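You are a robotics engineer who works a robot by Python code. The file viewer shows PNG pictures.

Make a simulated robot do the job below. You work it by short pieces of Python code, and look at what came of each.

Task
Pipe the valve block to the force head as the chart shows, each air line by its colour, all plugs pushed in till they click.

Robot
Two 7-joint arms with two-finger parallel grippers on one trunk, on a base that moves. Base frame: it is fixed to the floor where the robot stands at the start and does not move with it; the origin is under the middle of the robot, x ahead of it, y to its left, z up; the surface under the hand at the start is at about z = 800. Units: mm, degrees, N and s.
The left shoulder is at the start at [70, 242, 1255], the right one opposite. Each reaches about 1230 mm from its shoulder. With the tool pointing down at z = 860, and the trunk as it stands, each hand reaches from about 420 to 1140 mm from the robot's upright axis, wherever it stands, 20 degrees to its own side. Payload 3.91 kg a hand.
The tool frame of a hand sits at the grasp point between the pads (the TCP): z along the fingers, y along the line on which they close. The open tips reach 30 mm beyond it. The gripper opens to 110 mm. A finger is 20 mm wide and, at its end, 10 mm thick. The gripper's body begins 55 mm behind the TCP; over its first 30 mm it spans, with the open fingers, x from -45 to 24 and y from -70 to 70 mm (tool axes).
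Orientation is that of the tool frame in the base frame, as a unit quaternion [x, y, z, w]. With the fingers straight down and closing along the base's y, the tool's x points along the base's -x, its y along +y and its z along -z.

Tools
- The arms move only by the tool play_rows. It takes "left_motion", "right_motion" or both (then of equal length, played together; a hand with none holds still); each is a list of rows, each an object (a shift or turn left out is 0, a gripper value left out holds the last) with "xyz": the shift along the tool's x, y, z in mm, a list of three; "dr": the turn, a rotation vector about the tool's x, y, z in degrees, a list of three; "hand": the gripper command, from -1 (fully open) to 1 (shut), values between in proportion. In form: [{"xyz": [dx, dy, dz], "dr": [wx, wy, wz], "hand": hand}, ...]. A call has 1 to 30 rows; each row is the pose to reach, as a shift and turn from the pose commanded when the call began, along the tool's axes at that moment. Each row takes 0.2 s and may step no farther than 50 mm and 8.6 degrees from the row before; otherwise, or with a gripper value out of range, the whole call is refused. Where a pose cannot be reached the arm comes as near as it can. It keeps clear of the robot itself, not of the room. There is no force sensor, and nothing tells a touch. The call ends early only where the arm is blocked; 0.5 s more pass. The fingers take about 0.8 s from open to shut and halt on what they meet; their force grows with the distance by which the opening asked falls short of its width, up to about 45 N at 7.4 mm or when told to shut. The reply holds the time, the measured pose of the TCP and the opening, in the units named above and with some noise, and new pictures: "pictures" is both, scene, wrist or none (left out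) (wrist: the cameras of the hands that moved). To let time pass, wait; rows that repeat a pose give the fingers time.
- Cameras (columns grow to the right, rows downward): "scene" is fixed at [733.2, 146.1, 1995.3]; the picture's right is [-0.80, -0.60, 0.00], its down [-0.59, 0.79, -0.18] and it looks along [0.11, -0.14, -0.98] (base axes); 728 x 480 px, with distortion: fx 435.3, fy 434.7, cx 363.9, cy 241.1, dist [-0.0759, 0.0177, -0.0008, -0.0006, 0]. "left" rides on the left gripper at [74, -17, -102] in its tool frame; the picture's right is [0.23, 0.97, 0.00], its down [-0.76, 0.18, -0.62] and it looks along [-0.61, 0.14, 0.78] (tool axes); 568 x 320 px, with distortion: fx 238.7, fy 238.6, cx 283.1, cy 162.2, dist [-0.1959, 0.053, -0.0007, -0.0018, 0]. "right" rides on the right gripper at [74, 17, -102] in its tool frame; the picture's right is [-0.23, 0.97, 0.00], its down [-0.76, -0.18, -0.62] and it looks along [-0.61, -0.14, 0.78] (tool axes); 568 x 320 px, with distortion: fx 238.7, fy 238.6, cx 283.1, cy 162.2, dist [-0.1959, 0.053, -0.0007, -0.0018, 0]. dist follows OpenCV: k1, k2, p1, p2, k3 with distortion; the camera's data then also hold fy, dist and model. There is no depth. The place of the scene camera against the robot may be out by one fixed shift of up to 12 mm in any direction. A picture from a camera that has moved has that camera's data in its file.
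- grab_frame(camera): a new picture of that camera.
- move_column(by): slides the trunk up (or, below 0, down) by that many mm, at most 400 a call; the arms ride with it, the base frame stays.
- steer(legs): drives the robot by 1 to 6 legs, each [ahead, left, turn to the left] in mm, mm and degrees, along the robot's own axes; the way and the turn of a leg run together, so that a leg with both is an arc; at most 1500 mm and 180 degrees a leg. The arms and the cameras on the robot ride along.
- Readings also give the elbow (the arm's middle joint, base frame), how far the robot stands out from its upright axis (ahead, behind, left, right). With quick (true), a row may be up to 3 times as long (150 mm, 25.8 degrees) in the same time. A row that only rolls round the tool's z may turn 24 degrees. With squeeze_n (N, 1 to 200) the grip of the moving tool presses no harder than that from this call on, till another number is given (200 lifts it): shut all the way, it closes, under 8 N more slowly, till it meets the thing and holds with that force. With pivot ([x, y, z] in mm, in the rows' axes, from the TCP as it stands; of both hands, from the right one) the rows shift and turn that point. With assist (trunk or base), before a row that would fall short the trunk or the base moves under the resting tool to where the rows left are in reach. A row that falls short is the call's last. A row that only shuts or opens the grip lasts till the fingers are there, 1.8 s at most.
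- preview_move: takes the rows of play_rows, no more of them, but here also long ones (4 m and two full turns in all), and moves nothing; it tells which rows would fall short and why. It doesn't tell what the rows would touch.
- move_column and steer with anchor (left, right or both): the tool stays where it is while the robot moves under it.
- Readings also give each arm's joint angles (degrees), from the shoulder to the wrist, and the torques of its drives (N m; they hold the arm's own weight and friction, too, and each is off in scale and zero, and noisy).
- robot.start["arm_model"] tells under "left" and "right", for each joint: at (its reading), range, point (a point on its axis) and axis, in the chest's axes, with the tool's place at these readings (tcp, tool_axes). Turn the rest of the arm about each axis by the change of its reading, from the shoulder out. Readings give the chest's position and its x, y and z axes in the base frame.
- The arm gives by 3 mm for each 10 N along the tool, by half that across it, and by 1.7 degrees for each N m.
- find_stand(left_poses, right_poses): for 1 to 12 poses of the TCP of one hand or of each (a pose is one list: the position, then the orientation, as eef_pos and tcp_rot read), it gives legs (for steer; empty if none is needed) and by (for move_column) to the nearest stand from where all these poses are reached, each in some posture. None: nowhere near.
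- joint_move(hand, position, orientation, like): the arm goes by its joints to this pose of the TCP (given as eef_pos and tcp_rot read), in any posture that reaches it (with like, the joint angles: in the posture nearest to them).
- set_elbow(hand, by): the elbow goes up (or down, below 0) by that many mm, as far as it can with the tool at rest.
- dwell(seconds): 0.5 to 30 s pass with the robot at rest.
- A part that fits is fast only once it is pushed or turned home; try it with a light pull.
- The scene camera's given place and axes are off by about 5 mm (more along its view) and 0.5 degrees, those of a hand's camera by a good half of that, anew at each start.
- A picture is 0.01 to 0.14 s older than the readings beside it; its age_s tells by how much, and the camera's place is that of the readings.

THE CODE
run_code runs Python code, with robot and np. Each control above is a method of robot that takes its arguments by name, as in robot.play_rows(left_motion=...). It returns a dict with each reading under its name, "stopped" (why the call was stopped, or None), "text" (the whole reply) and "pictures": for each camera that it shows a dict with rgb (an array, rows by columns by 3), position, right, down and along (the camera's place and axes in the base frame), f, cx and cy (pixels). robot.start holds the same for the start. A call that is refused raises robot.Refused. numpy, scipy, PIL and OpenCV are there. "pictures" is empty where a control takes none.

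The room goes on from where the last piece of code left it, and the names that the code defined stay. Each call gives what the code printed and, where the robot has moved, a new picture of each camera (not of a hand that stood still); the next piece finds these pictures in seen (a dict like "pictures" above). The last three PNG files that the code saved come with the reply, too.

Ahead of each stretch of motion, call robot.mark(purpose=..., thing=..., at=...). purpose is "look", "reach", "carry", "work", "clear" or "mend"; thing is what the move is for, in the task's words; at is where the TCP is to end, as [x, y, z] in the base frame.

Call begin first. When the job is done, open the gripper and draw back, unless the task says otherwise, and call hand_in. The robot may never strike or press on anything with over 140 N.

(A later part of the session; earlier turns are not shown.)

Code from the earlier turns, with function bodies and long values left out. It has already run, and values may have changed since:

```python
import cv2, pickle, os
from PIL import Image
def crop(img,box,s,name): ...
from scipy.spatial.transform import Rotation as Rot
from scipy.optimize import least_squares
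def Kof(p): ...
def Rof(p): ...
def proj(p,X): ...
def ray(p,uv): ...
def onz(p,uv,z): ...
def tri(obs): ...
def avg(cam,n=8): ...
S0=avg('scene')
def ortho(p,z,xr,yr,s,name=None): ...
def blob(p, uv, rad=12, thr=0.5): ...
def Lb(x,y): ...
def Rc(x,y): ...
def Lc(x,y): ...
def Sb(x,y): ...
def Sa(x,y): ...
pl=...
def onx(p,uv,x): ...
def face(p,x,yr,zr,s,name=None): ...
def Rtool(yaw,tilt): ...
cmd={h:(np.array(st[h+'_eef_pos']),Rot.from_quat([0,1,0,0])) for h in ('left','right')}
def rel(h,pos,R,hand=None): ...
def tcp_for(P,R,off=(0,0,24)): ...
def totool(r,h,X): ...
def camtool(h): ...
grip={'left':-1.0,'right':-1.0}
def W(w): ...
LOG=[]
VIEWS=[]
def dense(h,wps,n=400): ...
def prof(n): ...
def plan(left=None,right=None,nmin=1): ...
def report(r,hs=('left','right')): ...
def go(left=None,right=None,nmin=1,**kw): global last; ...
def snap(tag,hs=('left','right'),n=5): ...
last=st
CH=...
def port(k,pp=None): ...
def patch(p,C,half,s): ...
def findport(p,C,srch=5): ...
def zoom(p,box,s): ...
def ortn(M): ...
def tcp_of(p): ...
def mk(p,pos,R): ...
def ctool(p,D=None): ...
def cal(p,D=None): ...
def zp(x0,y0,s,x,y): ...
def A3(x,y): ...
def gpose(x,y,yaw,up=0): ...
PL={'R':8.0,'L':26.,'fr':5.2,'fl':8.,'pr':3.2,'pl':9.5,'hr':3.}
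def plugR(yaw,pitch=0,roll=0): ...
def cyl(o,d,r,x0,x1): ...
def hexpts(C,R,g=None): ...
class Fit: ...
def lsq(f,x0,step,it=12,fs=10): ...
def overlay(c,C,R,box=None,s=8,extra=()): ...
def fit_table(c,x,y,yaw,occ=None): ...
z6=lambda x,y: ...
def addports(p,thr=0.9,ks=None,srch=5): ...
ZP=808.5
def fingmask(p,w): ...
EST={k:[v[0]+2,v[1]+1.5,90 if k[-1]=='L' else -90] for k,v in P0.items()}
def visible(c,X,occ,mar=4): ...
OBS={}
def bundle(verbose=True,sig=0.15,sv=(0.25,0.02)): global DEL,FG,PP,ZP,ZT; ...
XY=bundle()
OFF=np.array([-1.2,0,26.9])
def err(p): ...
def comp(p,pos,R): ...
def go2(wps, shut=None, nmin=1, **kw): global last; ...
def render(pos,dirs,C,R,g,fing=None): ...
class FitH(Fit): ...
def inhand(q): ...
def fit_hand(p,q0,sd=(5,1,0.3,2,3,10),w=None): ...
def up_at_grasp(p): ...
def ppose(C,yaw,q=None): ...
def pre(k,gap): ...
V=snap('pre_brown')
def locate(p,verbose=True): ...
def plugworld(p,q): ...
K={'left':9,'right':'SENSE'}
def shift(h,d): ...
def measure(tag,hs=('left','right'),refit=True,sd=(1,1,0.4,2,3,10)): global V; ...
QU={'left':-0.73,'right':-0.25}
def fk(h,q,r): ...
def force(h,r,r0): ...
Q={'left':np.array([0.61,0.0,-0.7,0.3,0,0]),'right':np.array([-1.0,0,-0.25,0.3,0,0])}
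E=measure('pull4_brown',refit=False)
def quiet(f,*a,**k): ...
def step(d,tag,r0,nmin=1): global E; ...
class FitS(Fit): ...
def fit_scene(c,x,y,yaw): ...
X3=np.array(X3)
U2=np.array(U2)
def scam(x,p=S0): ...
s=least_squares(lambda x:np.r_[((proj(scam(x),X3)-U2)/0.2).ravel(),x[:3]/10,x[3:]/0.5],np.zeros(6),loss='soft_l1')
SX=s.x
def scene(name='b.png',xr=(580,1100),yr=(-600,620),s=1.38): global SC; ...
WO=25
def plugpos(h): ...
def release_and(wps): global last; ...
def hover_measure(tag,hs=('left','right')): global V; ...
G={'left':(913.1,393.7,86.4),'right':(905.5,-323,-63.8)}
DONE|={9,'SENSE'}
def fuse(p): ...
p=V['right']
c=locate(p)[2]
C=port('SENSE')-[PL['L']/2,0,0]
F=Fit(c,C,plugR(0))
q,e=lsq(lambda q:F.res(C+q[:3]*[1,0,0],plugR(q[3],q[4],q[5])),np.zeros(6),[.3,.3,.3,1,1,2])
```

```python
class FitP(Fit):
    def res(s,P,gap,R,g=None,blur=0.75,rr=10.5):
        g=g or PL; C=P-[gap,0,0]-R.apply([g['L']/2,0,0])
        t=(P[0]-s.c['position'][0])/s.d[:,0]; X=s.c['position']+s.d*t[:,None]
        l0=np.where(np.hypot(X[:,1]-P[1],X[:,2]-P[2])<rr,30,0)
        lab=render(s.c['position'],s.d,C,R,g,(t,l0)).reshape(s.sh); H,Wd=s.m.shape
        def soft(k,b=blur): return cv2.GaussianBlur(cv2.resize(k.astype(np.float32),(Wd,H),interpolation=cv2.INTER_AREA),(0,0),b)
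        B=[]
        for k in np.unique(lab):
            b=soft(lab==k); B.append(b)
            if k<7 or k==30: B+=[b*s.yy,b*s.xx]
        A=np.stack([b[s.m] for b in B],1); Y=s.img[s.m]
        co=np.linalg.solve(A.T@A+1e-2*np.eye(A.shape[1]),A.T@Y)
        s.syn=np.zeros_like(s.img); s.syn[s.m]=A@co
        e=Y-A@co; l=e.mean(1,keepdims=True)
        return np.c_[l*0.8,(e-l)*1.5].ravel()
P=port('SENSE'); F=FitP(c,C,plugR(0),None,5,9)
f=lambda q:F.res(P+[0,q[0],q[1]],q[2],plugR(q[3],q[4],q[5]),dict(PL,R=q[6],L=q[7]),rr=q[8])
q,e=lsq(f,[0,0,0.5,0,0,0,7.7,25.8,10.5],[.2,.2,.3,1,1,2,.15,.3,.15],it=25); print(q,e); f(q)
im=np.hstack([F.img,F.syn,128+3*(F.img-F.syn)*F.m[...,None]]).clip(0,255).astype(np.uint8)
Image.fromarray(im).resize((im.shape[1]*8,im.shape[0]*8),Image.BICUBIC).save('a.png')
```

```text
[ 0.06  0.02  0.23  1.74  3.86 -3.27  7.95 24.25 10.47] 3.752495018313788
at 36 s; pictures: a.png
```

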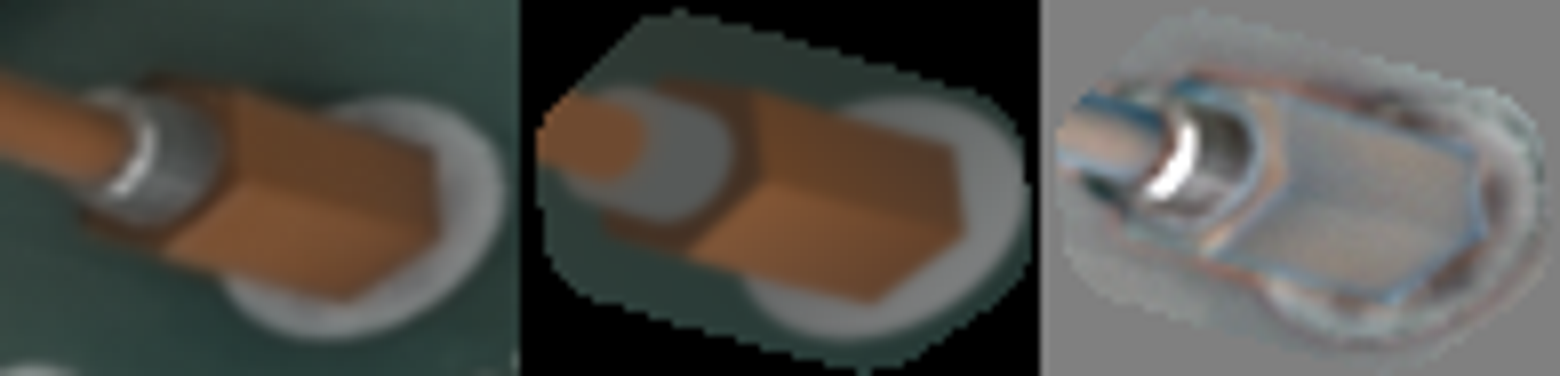

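```python
def hover_fit(hs=('left','right')):
    for h in hs:
        c,pos,R=fuse(V[h]); f=fit_table(c,*G[h],fingmask(V[h],last[h+'_grip_width'])); G[h]=f[:3]
def grasp(tag,hs=('left','right'),dz=0):
    global V
    wp={}
    for h in hs:
        c,pos,R=fuse(V[h]); gp,gR=gpose(*G[h],dz); wp[h]=[(cmd[h][0]+gp-pos,gR*R.inv()*cmd[h][1])]
    go2(wp,shut=1.0,nmin=3)
    V=snap(tag,hs); ims=[]
    for h in hs:
        c,pos,R=fuse(V[h]); u=ZP-(pos+R.apply(OFF))[2]; QU[h]=u
        q,e,F=fit_hand(V[h],[0,0,u,0,0,0],(5,0.3,0.3,1,2,10)); Q[h]=q; REF[h]=V[h]
        print(h,'miss',pos-gpose(*G[h])[0],'q',q,round(e,1))
        ims.append(overlay(ctool(V[h]),*inhand(q),box=(240,80,330,170)))
    Image.fromarray(np.hstack(ims)).save('a.png')
REF={}
hover_fit(); print(G)
grasp('grip_white')
```

```text
{'left': (np.float64(914.5971098382647), np.float64(393.1480074779339), np.float64(85.5303895154851)), 'right': (np.float64(905.832558169496), np.float64(-320.2084277703874), np.float64(-63.9632974006091))}
t 38.1 stopped: None
left pos [912.6 383.1 833.9] err [-1.17  1.68  1.85] rot err [0.05 0.05 0.18] w 14.2 q [69.7, 42.2, -81.7, 76.6, -117.4, 89.0, -58.7] tq [50.51, 6.66, 17.81, 4.49, 0.24, 0.18, -0.1]
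right pos [ 903.7 -314.4  834.5] err [0.9  1.18 2.58] rot err [0.07 0.25 0.19] w 14.5 q [56.3, 37.4, -61.1, 82.4, -132.6, 95.4, -79.5] tq [58.42, 3.58, 17.83, 9.41, -0.77, 0.21, 0.11]
left miss [-1.47 -1.2   0.72] q [ 4.29  0.3  -0.71  0.58  1.95  0.15] 3.6
right miss [ 1.69 -1.58  1.02] q [ 0.79 -0.15 -0.94  0.75 -0.01 -0.52] 3.4
at 38 s; pictures: scene, right, left, a.png
```

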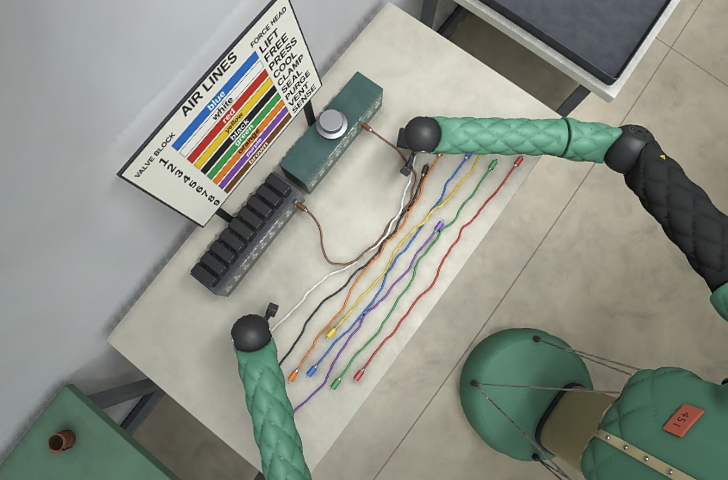

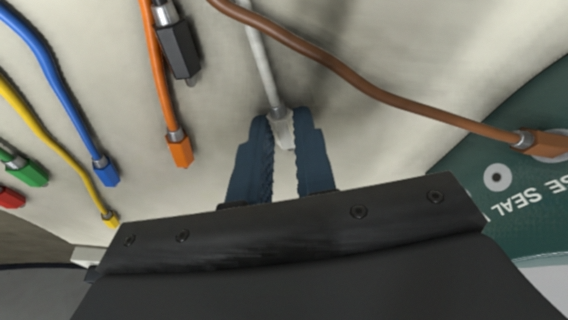

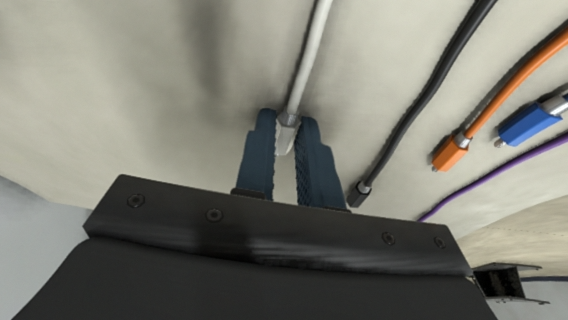

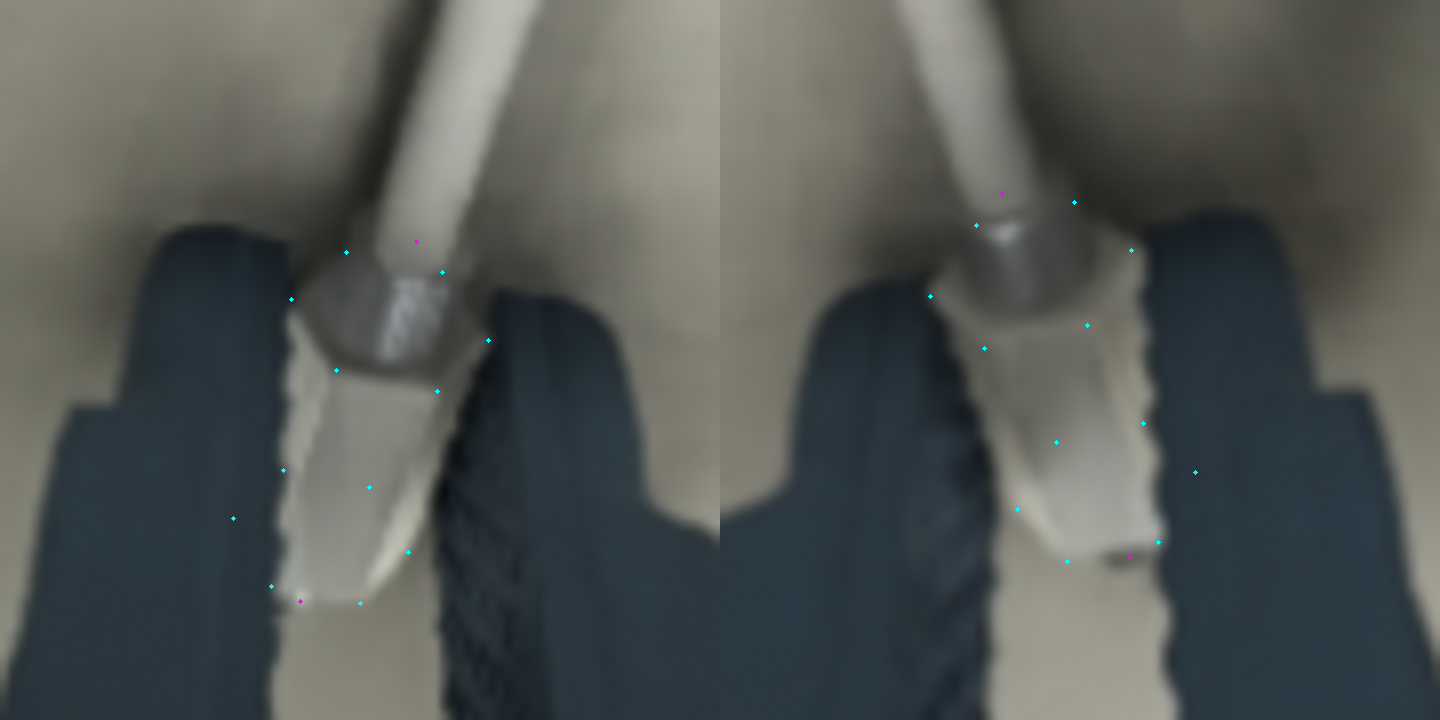

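```python
TRK={'left':np.array([-0.5,2.5,1.0]),'right':np.array([-1.0,2.0,2.2])}
def carry(color,via,gap=5):
    global K,E,R0r
    K={'left':CH[color][0],'right':CH[color][1]}
    hs=tuple(via)
    robot.mark(purpose='carry',thing=f'{color} air line to port {K["left"]} and {K["right"]}',at=[float(v) for v in ppose(pre(K[hs[0]],gap),0)[0]])
    go(**{h:[ppose(*v) for v in via[h]]+[ppose(pre(K[h],gap)-TRK[h],0,Q[h])] for h in hs})
    E=measure('pre_'+color,hs,refit=False); R0r=last
    for h in hs:
        q,e,F=fit_hand(V[h],Q[h],(3,0.3,0.3,1,3,10)); print(h,'refit',q,round(e,1))
carry('white',{'left':[([918,388,840],78),([960,320,875],25),([1000,278,856],0)],
               'right':[([912,-318,845],-58),([965,-270,890],-20),([990,-190,882],0),([1005,-163,856],0)]})
scene()
```

```text
t 41.2 stopped: None
left pos [1019.   271.5  873. ] err [-1.56  1.84  2.41] rot err [-0.15  0.02  0.21] w 14.2 q [75.0, 34.1, -84.4, 67.9, -110.2, 69.1, -143.6] tq [56.01, 5.03, 17.53, 2.86, 0.16, -0.49, -0.07]
right pos [1024.4 -157.8  870.2] err [-0.15  2.99  0.56] rot err [-0.11 -0.1  -0.02] w 14.5 q [66.4, 24.4, -67.9, 66.3, -124.7, 78.5, -141.6] tq [68.1, -1.54, 16.64, 9.26, -0.6, -0.16, -0.01]
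  locate left 5 [ 0.65  0.46 -0.7   0.02  0.    0.02] rms 0.02
left tip-port [-5.82 -1.52  1.77] axis [0.73 1.78] track [-1.23  0.74  2.12] q [ 4.29  0.3  -0.71  0.58  1.95  0.15]
  locate right 6 [-0.41  0.   -0.37 -0.    0.01  0.06] rms 0.06
right tip-port [-5.05  0.8  -0.77] axis [0.73 0.14] track [-1.12  2.59  1.35] q [ 0.79 -0.15 -0.94  0.75 -0.01 -0.52]
left refit [ 5.51  0.18 -0.65  0.79  3.37 -4.1 ] 3.0
right refit [ 0.6  -0.01 -0.88  0.34 -0.89 -1.47] 2.5
at 41 s; pictures: scene, right, left, a.png, b.png
```

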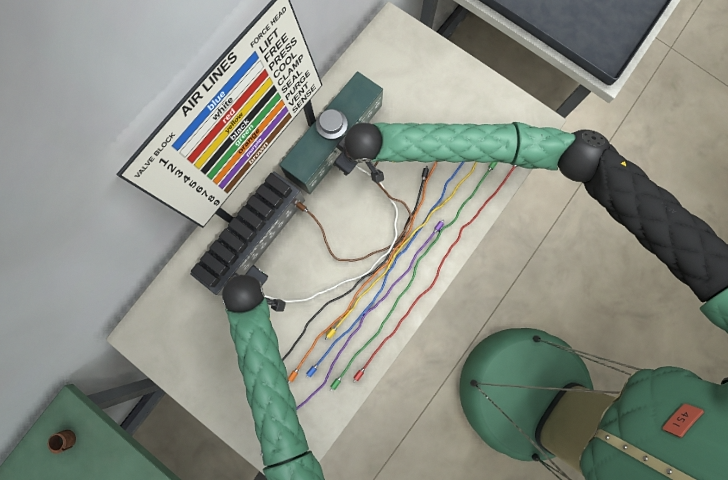

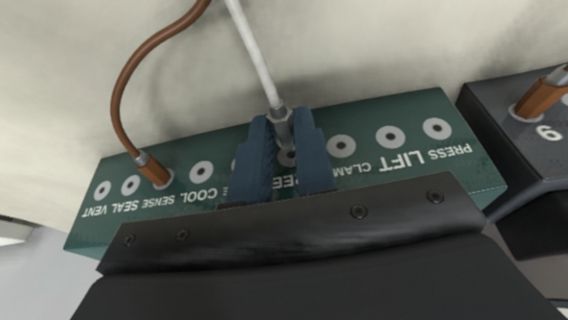

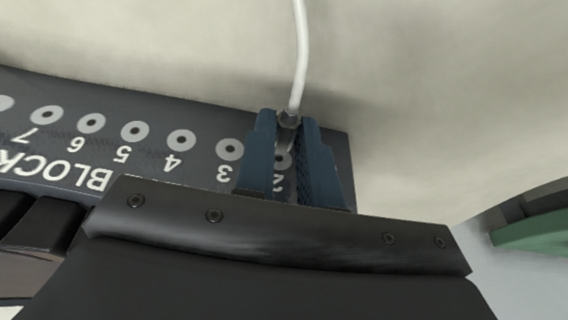

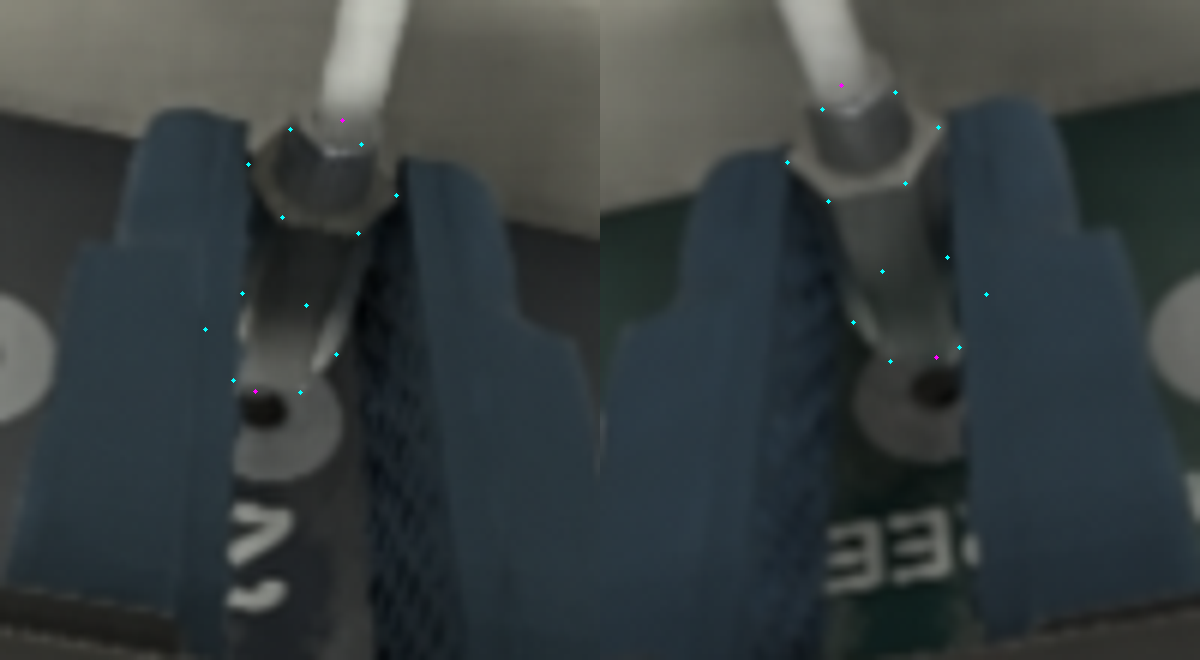

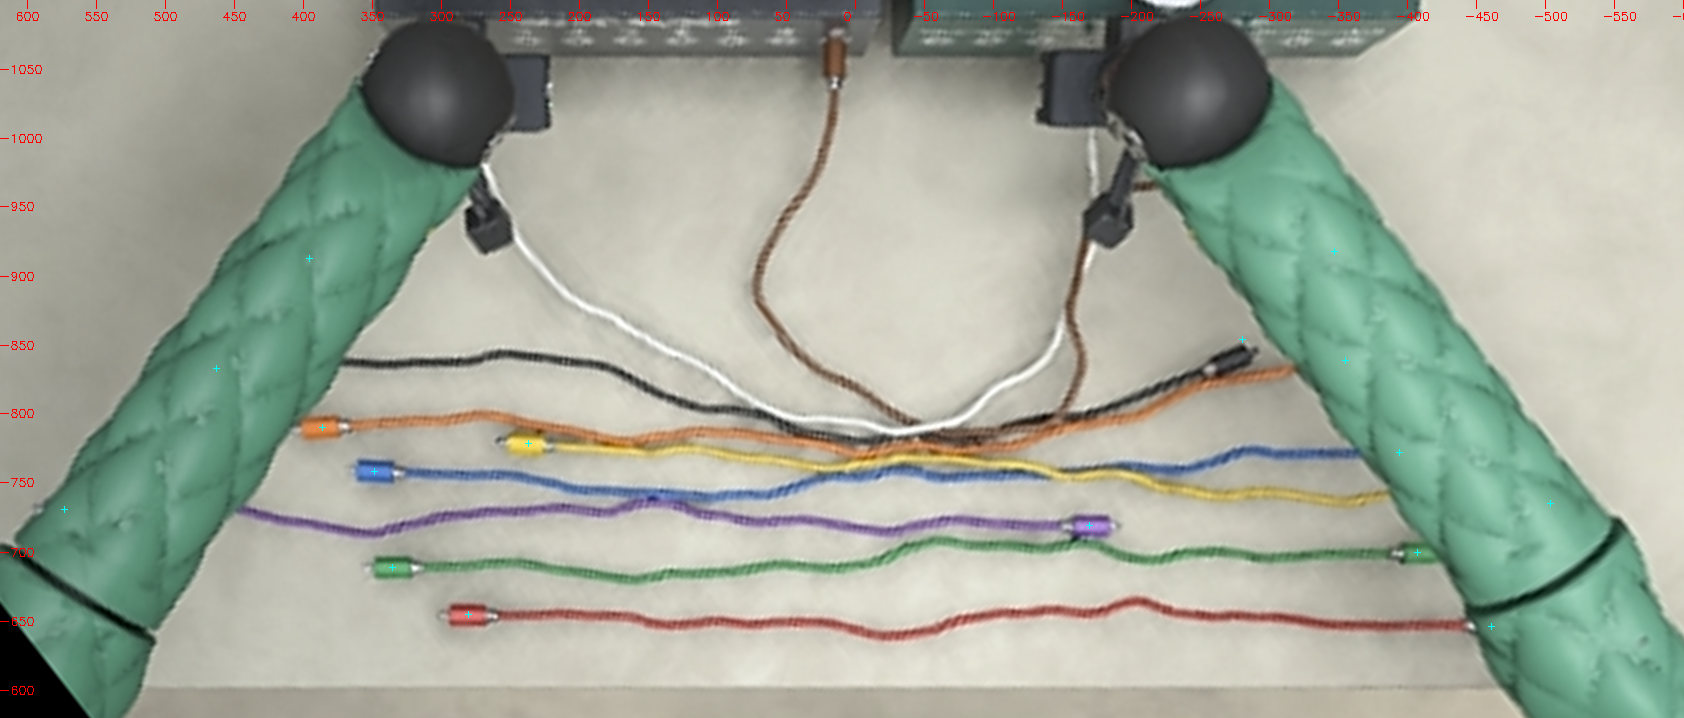

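```python
robot.mark(purpose='work',thing='push white plugs into port 2 and FREE',at=[float(v) for v in ppose(pre(2,-9.3),0)[0]])
AIM={'left':np.array([0.3,-0.4]),'right':np.array([0.2,-0.3])}
def toward(h,x): return np.r_[x,AIM[h]]-E[h]
step({h:toward(h,-0.5) for h in E},'mouth',R0r,2)
```

```text
42.2 stop None | left E [-0.97  0.11 -0.02] trk -1.7 F [-0.2  0.5 -0.4] | right E [-0.27 -0.79  0.33] trk -0.9 F [ 0.5 -1.8  0.8] chest 15.9
at 42 s; pictures: scene, right, left, a.png
```

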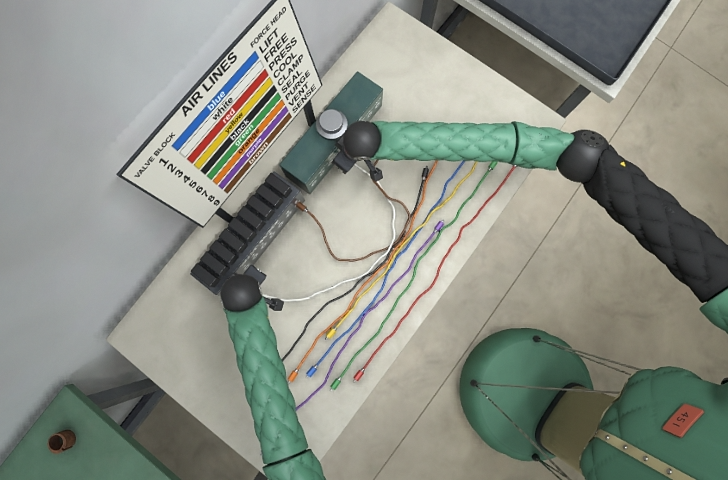

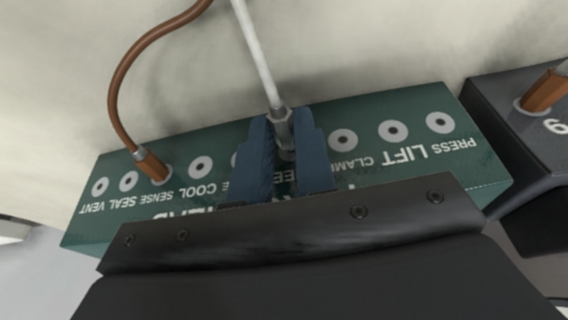

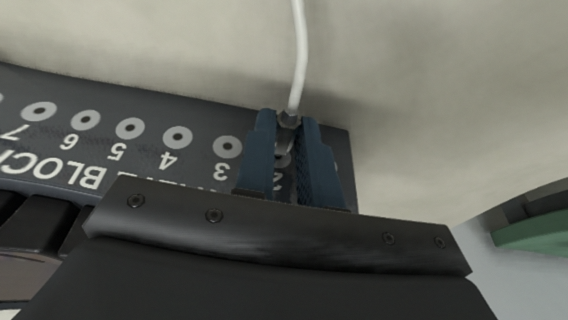

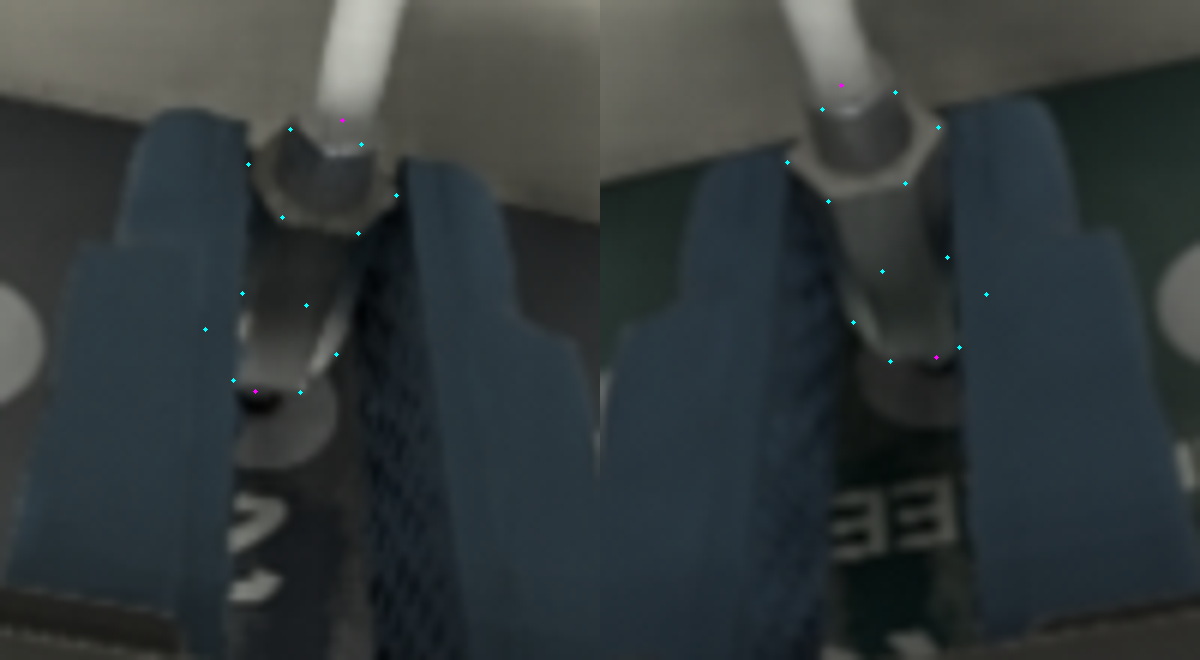

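```python
def trk(h): return quiet(locate,V[h])[0][0]-cmd[h][0][0]
def seat(color,hs=('left','right'),over=8.0):
    d={h:toward(h,7.5) for h in hs}
    if max(np.abs(v[1:]).max() for v in d.values())>0.7:
        # take out the sideways error on the first millimetres
        global last
        quiet(go,**{h:[shift(h,[min(d[h][0],1.0),*d[h][1:]]),shift(h,d[h])] for h in hs},nmin=3); E.update(quiet(measure,'in',hs,refit=False)); print(E,[force(h,last,R0r).round(1) for h in hs])
    else: step(d,'in',R0r,3)
    if min(E[h][0] for h in hs)<2.2: print('NOT ENTERED'); return False
    step({h:[9.6-E[h][0]+over+trk(h),0,0] for h in hs},'push',R0r,3)
    full={h:E[h][0] for h in hs}
    robot.mark(purpose='work',thing=f'light pull on the {color} plugs',at=[float(v) for v in cmd[hs[0]][0]])
    step({h:[trk(h)-1.3,0,0] for h in hs},'pull',R0r,3)
    print('creep',{h:round(full[h]-E[h][0],2) for h in hs}); return True
seat('white')
```

```text
{'left': array([4.29, 0.73, 0.07]), 'right': array([4.65, 0.04, 0.21])} [array([6.5, 3.4, 0.3]), array([ 8. , -2.5, -4.3])]
44.1 stop None | left E [9.96 0.77 0.18] trk -7.5 F [14.1 -0.4 -1.1] | right E [9.39 0.15 0.09] trk -7.9 F [15.9 -0.5  3. ] chest 11.1
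44.9 stop None | left E [9.68 0.85 0.39] trk 0.7 F [-4.6  0.6 -5.1] | right E [9.39 0.12 0.22] trk 0.9 F [ 2.  -0.8 -2.9] chest 15.2
creep {'left': np.float64(0.28), 'right': np.float64(0.0)}
at 45 s; pictures: scene, right, left, a.png
```

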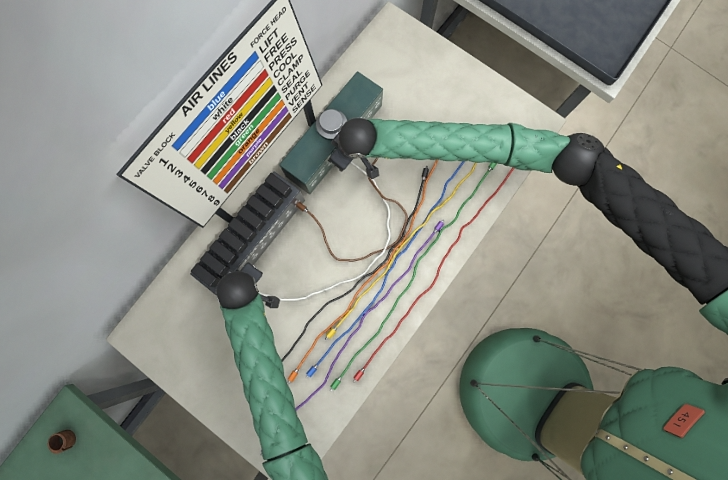

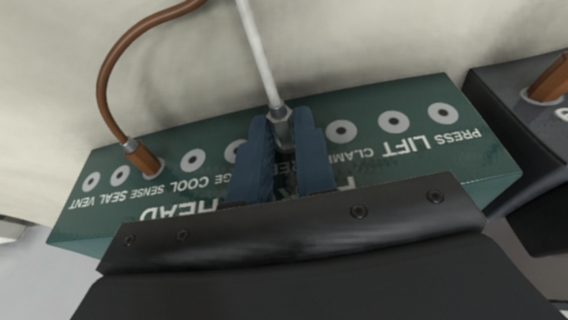

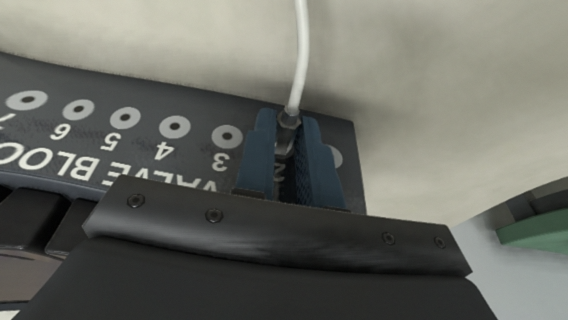

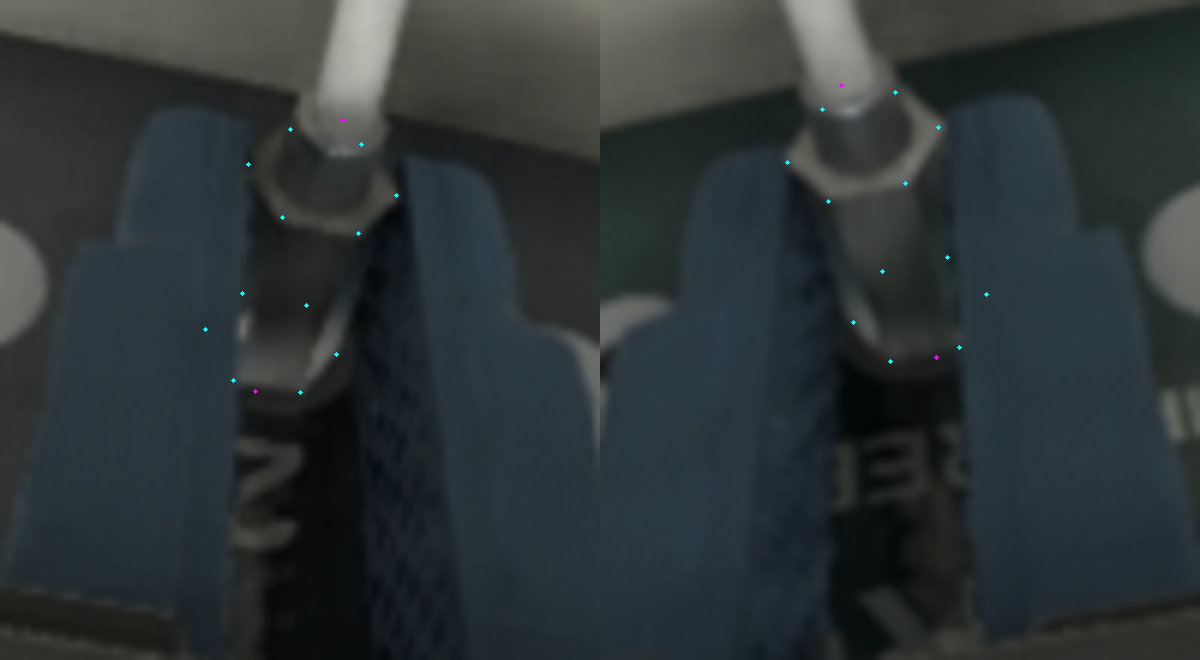

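```python
DONE|={2,'FREE'}; del EST['whiteL'],EST['whiteR']
scene()
for k,g in {'orangeL':EST['orangeL'],'blackR':(840,-268,-65),'yellowL':EST['yellowL']}.items(): print(k,fit_scene(SC,*g))
```

```text
orangeL [790.26 386.74  94.52   7.6 ]
blackR [ 838.17 -270.92  -70.75    7.83]
yellowL [777.74 237.71  86.67   7.95]
at 45 s; pictures: b.png
```

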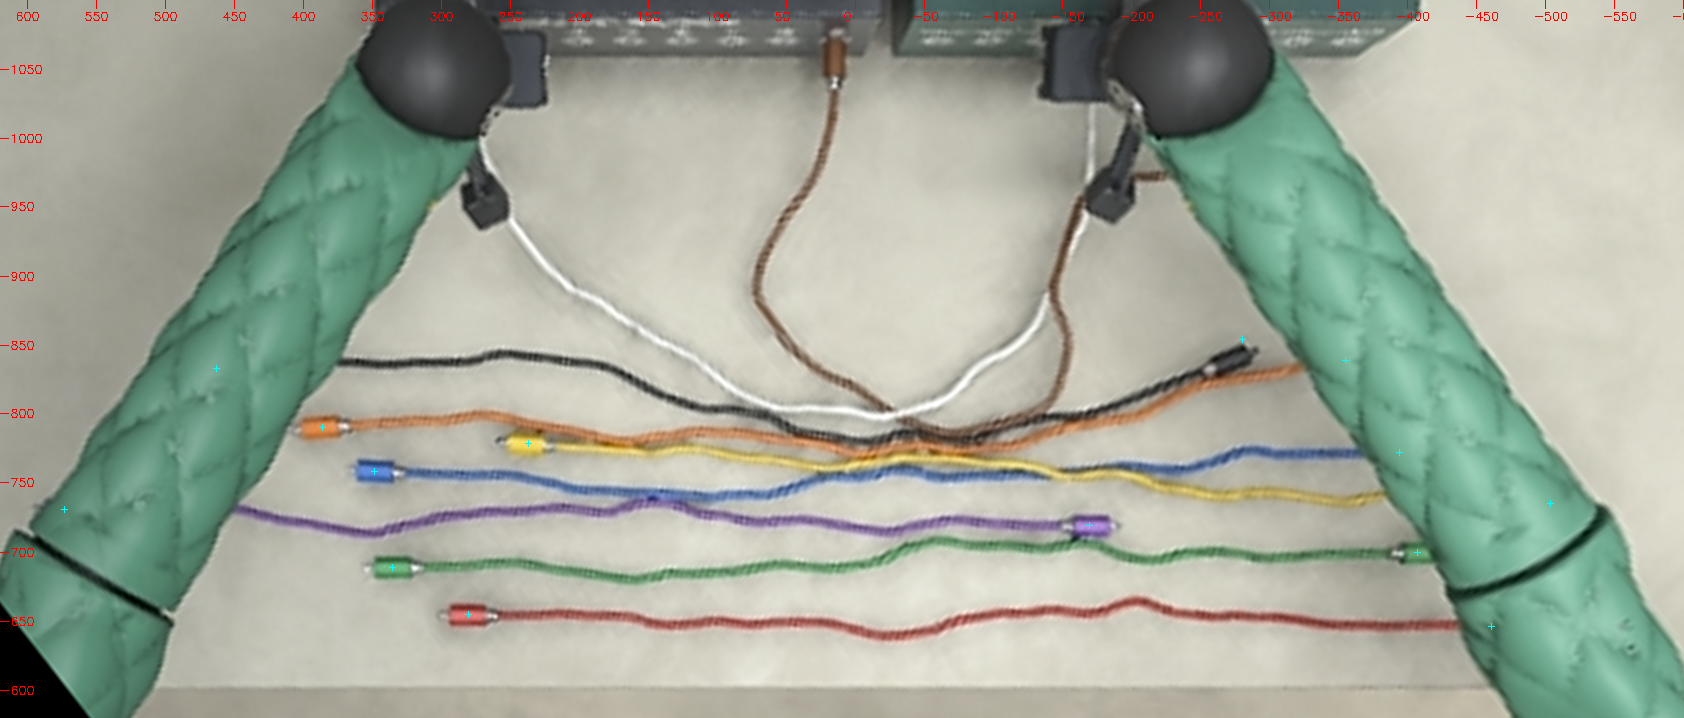

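```python
def hover_measure(tag,hs=('left','right')):
    global V
    V=snap(tag,hs); ims=[]
    for h in hs:
        c,pos,R=fuse(V[h]); occ=fingmask(V[h],last[h+'_grip_width']); g=G[h]
        f=fit_table(c,*g,occ)
        print(h,'guess',np.round(g,1),'fit',np.round(f,2),'track',pos-cmd[h][0],'cam-reading',tcp_of(V[h])[0]-np.array(last[h+'_eef_pos'])); G[h]=f[:3]
        ims.append(overlay(c,np.array([f[0],f[1],ZP]),plugR(f[2]),box=(215,30,355,170),s=6))
    Image.fromarray(np.hstack(ims)).save('a.png')
def hov(h,up=25):
    p,R=gpose(*G[h],up); return p-np.array([0,2.0,1.5]),R
G={'left':(790.3,386.7,93.6),'right':(838.5,-351,-82)}
robot.mark(purpose='reach',thing='orange air line, both plugs',at=[float(v) for v in gpose(*G['left'])[0]])
release_and({'left':[ppose([950,310,895],25),ppose([815,378,865],80),hov('left')],
             'right':[ppose([965,-220,905],-20),ppose([858,-335,865],-70),hov('right')]})
hover_measure('hov_orange')
```

```text
t 48.8 stopped: None
left pos [788.7 379.4 858.3] err [-2.14  3.25  1.5 ] rot err [ 0.02  0.09 -0.15] w 25.4 q [67.6, 52.4, -81.3, 97.1, -115.6, 94.3, -41.6] tq [42.98, 10.34, 18.91, 4.04, 0.26, 0.14, 0.06]
right pos [ 836.7 -342.6  857.4] err [-0.61  1.92  0.6 ] rot err [ 0.03 -0.01  0.11] w 25.3 q [52.9, 42.6, -57.4, 91.7, -130.5, 103.4, -60.3] tq [54.83, 5.39, 16.92, 9.45, -0.79, 0.15, 0.03]
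left guess [790.3 386.7  93.6] fit [791.63 387.74  94.     6.64] track [-2.76  3.12  1.86] cam-reading [-1.23 -0.26  0.73]
right guess [ 838.5 -351.   -82. ] fit [ 839.31 -347.15  -78.31    6.79] track [-1.11  1.96  1.95] cam-reading [-1.    0.09  2.71]
at 49 s; pictures: scene, right, left, a.png
```

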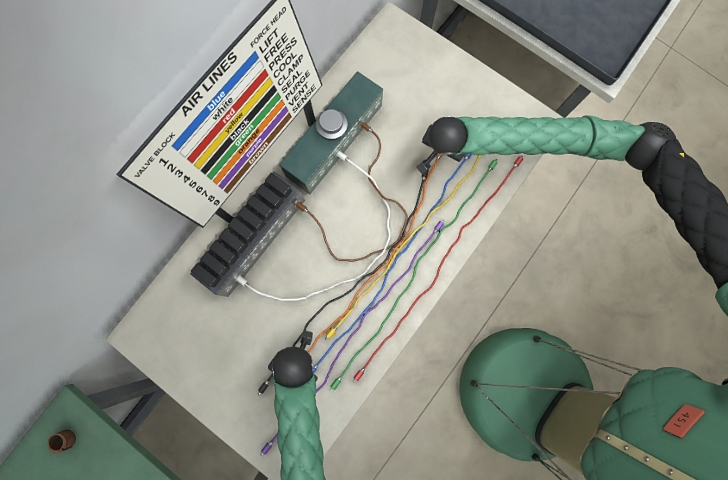

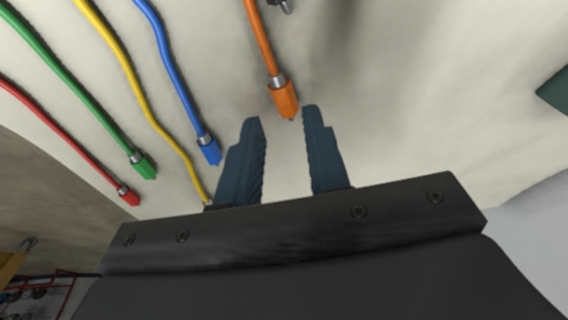

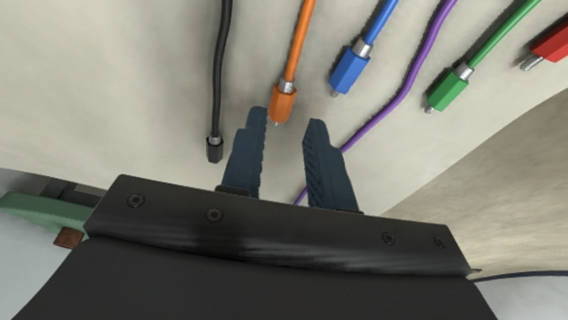

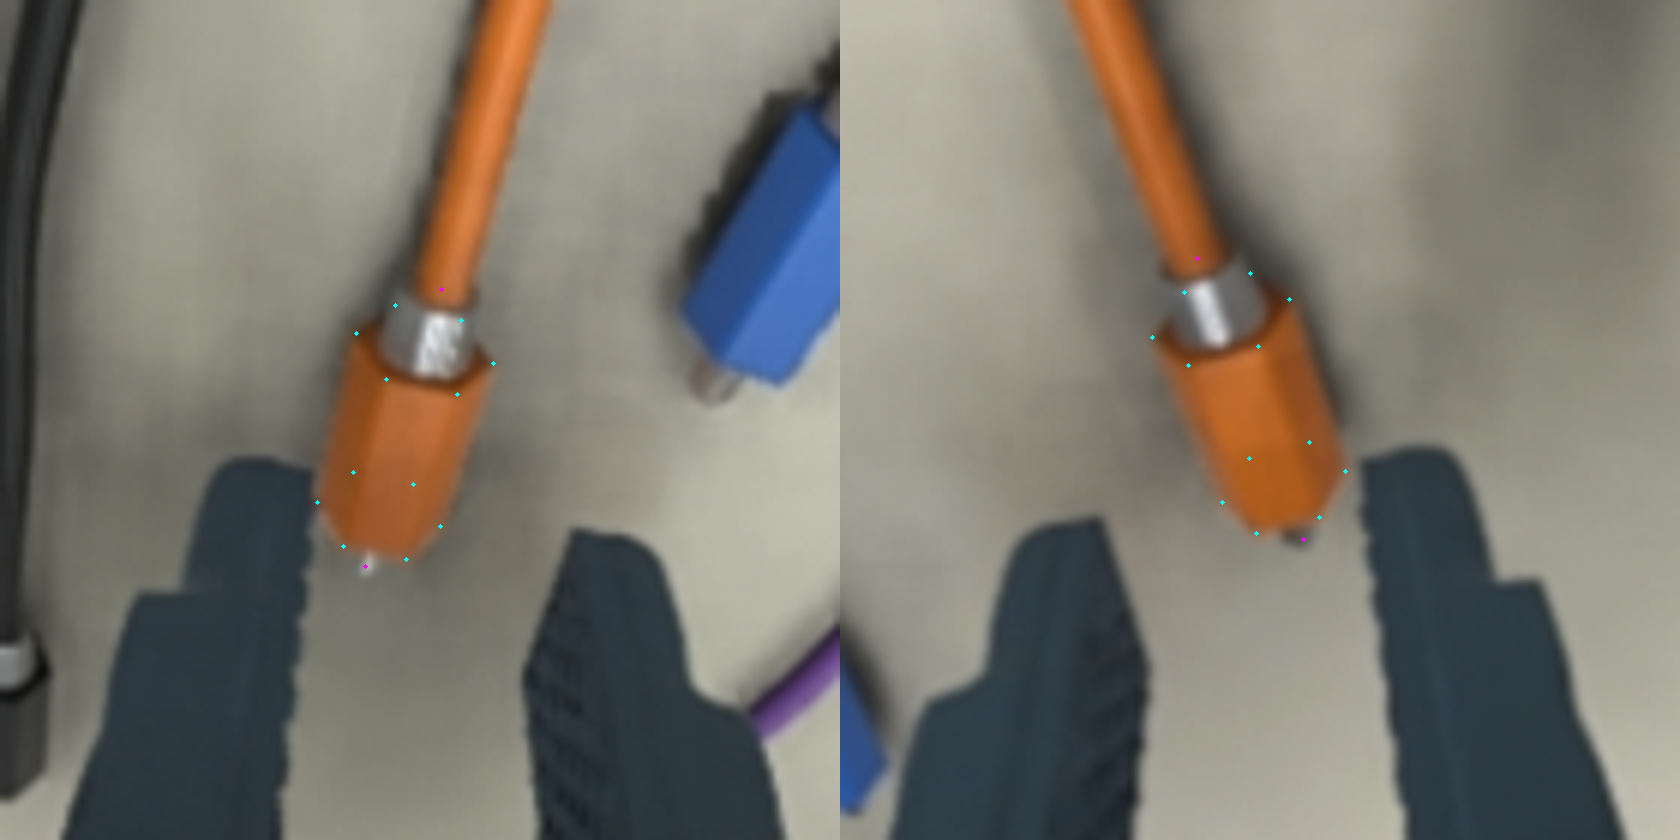

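```python
grasp('grip_orange',dz=-0.4)
scene()
```

```text
t 50.2 stopped: None
left pos [791.  379.4 833.4] err [-3.98  3.33  2.36] rot err [0.06 0.3  0.3 ] w 14.2 q [66.2, 51.3, -81.8, 95.1, -116.5, 92.7, -41.0] tq [43.58, 11.02, 18.07, 3.57, 0.08, 0.04, -0.16]
right pos [ 837.  -337.7  831.6] err [-1.68  3.02  0.65] rot err [-0.02  0.42 -0.21] w 14.5 q [51.5, 42.0, -58.0, 90.6, -132.2, 101.0, -63.6] tq [53.56, 5.33, 16.61, 9.62, -0.85, 0.08, 0.01]
left miss [-0.71 -0.57 -0.11] q [1.42 0.17 0.19 0.41 0.12 0.52] 6.1
right miss [-0.31 -0.08 -1.23] q [-0.61  0.04  1.16 -0.47 -0.27 -3.69] 5.9
at 50 s; pictures: scene, right, left, a.png, b.png
```

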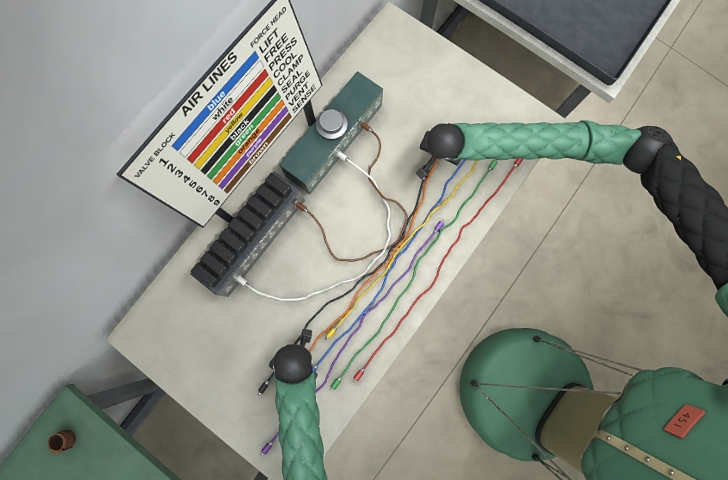

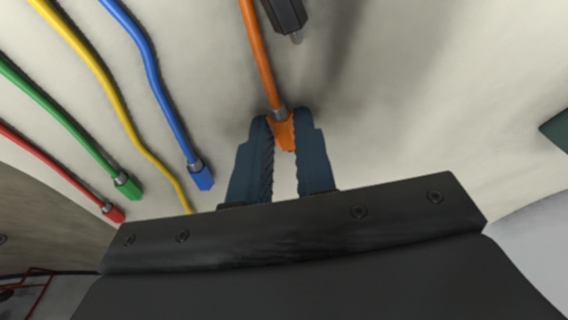

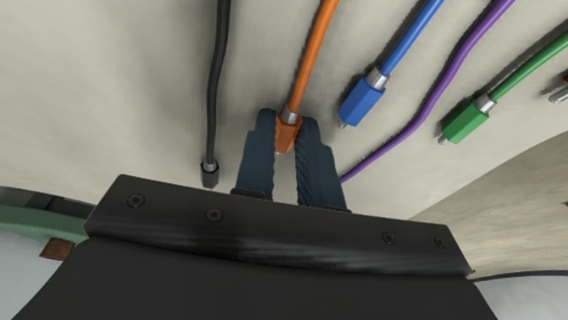

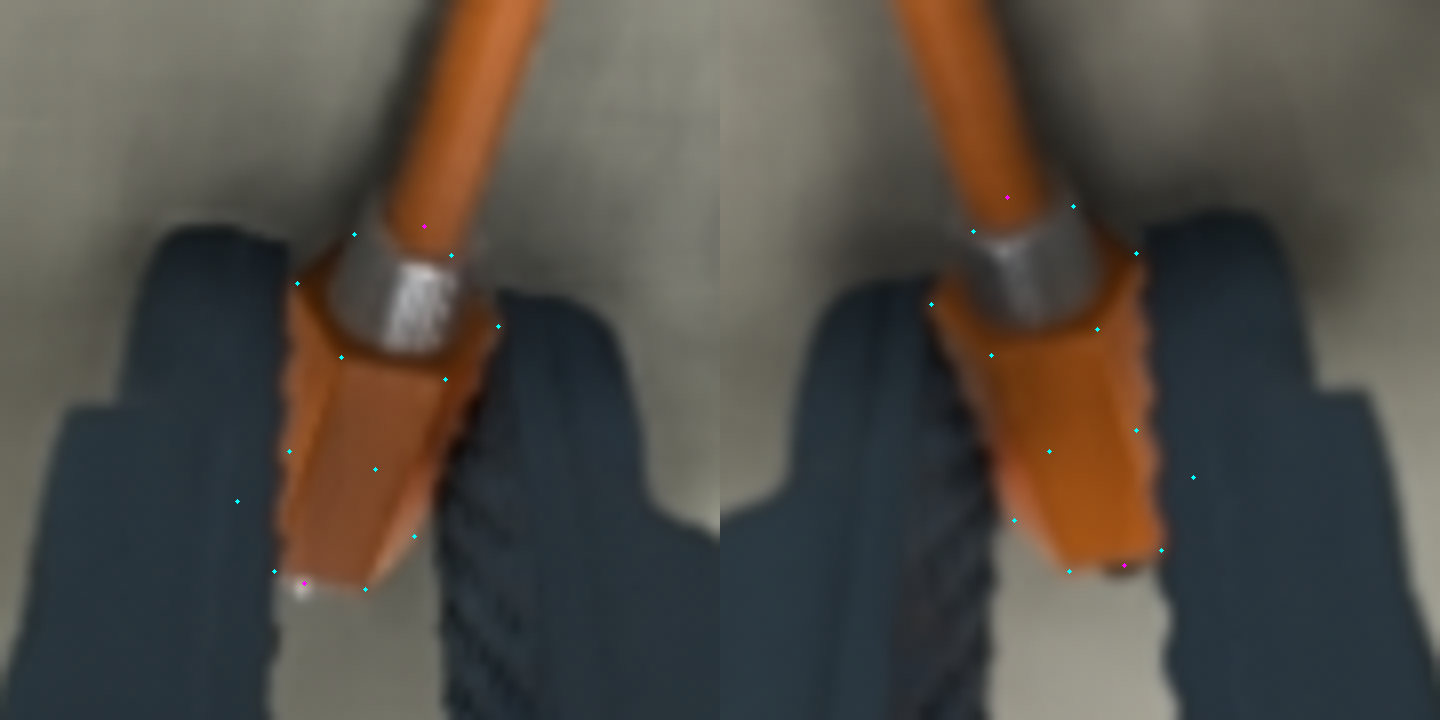

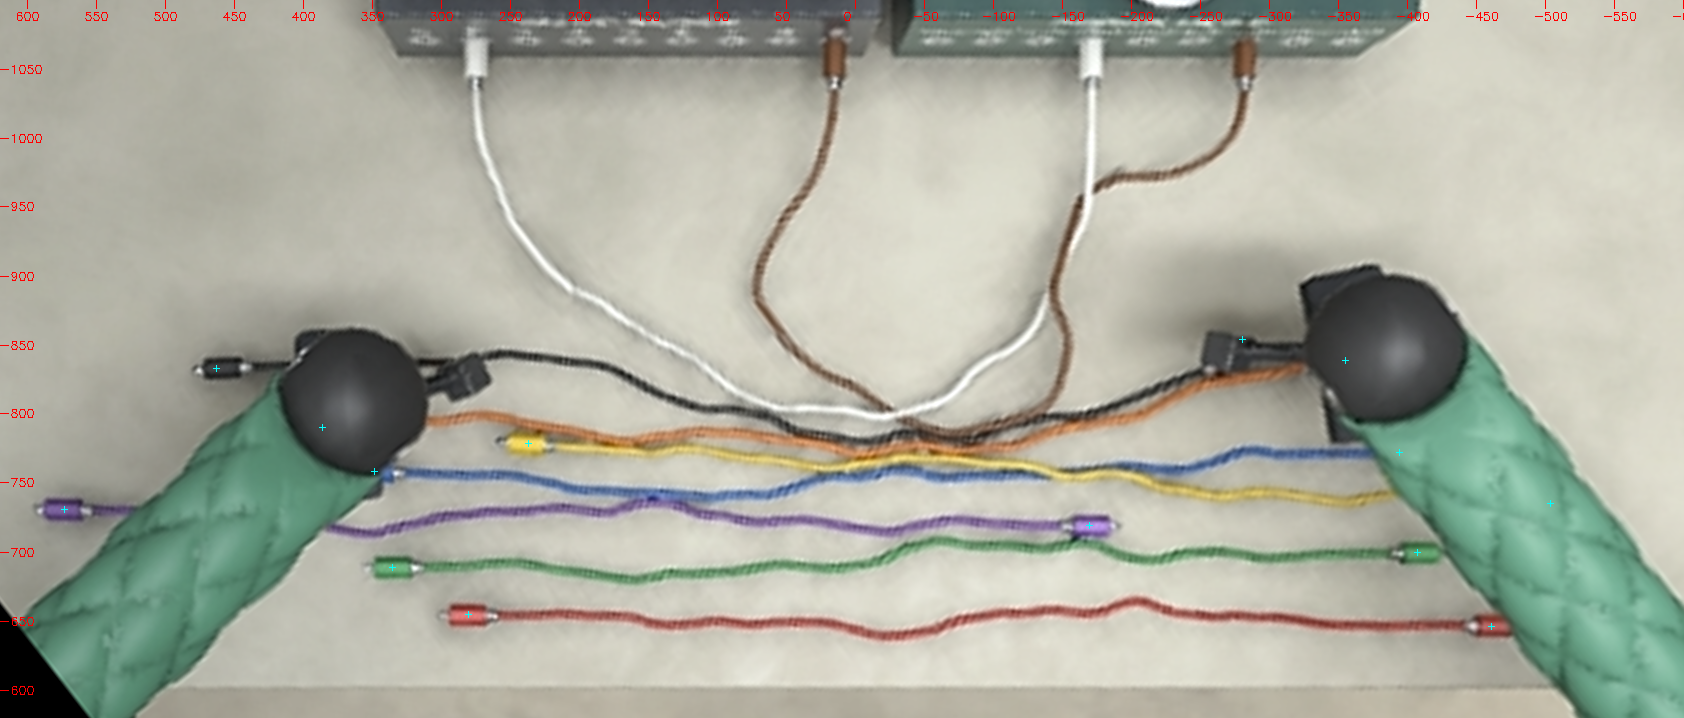

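```python
def shrink(hs=('left','right')):
    for h in hs:
        u=min(0.6*QU[h],0.6); QU[h]=u; Q[h],e,F=fit_hand(REF[h],[Q[h][0],0,u,0,0,0],(5,0.3,0.2,0.7,1,10)); print(h,Q[h])
def spans(wl,wr):
    rows,_=plan(wl,wr); P={}
    for h in rows:
        p0,R0_=cmd[h]; P[h]=np.array([p0+R0_.apply(np.array(r['xyz'])+Rot.from_rotvec(r['dr'],degrees=True).apply(OFF)) for r in rows[h]])
    s=np.linalg.norm(P['left']-P['right'],axis=1); s0=np.linalg.norm(plugpos('left')-plugpos('right'))
    return s0,s,P
def carry(color,via,gap=5,dry=False):
    global K,E,R0r
    K={'left':CH[color][0],'right':CH[color][1]}; hs=tuple(via)
    wp={h:[ppose(*v) for v in via[h]]+[ppose(pre(K[h],gap)-TRK[h],0,Q[h])] for h in hs}
    if len(hs)==2:
        s0,s,P=spans(wp['left'],wp['right']); print('span',round(s0),s.round())
        if dry: print(np.c_[P['left'],P['right']].round()); return
        assert s.max()<s0+3
    robot.mark(purpose='carry',thing=f'{color} air line to port {K["left"]} and {K["right"]}',at=[float(v) for v in wp[hs[0]][-1][0]])
    go(**wp)
    E=measure('pre_'+color,hs,refit=False); R0r=last
    for h in hs:
        q,e,F=fit_hand(V[h],Q[h],(3,0.3,0.3,1,3,10)); print(h,'refit',q,round(e,1))
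shrink()
TRK={'left':np.array([-1.0,1.8,1.5]),'right':np.array([-1.0,2.3,1.8])}
carry('orange',{'left':[([794,378,870],90),([850,350,945],70),([930,230,935],25),([990,110,875],0),([1008,93,852],0)],
                'right':[([841,-340,870],-78),([875,-325,945],-62),([940,-255,935],-22),([992,-200,875],0),([1008,-195,852],0)]})
scene()
```

```text
left [1.54 0.19 0.15 0.49 0.57 0.9 ]
right [ 0.02 -0.07  0.6  -0.46 -0.06 -3.87]
span 735 [730. 719. 705. 686. 664. 639. 609. 575. 539. 499. 452. 395. 343. 301. 287. 288.]
t 54.7 stopped: None
left pos [1021.3   92.4  871. ] err [-2.51  1.88  1.77] rot err [ 0.13 -0.1  -0.1 ] w 14.1 q [75.6, 21.5, -85.6, 64.8, -113.9, 71.7, -133.9] tq [57.99, 1.39, 17.03, 3.21, 0.25, -0.33, -0.04]
right pos [1024.4 -196.   868.9] err [-0.92  1.16  0.4 ] rot err [ 0.26  0.02 -0.2 ] w 14.5 q [67.4, 27.3, -69.8, 66.7, -121.9, 76.9, -142.8] tq [66.85, -0.94, 16.76, 8.33, -0.54, 0.08, 0.01]
  locate left 6 [ 0.    0.43 -0.69 -0.07  0.01 -0.05] rms 0.05
left tip-port [-6.02 -0.4  -0.44] axis [0.42 0.47] track [-1.98  1.18  0.89] q [1.54 0.19 0.15 0.49 0.57 0.9 ]
  locate right 5 [ 0.33  0.11 -0.5   0.05  0.    0.  ] rms 0.03
right tip-port [-5.43 -1.83 -0.67] axis [-0.67 -0.13] track [-1.4   0.7   1.19] q [ 0.02 -0.07  0.6  -0.46 -0.06 -3.87]
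left refit [1.5  0.11 0.43 0.61 0.68 2.04] 4.8
right refit [-0.17  0.15  1.3  -0.03 -0.26 -1.74] 4.8
at 55 s; pictures: scene, right, left, a.png, b.png
```

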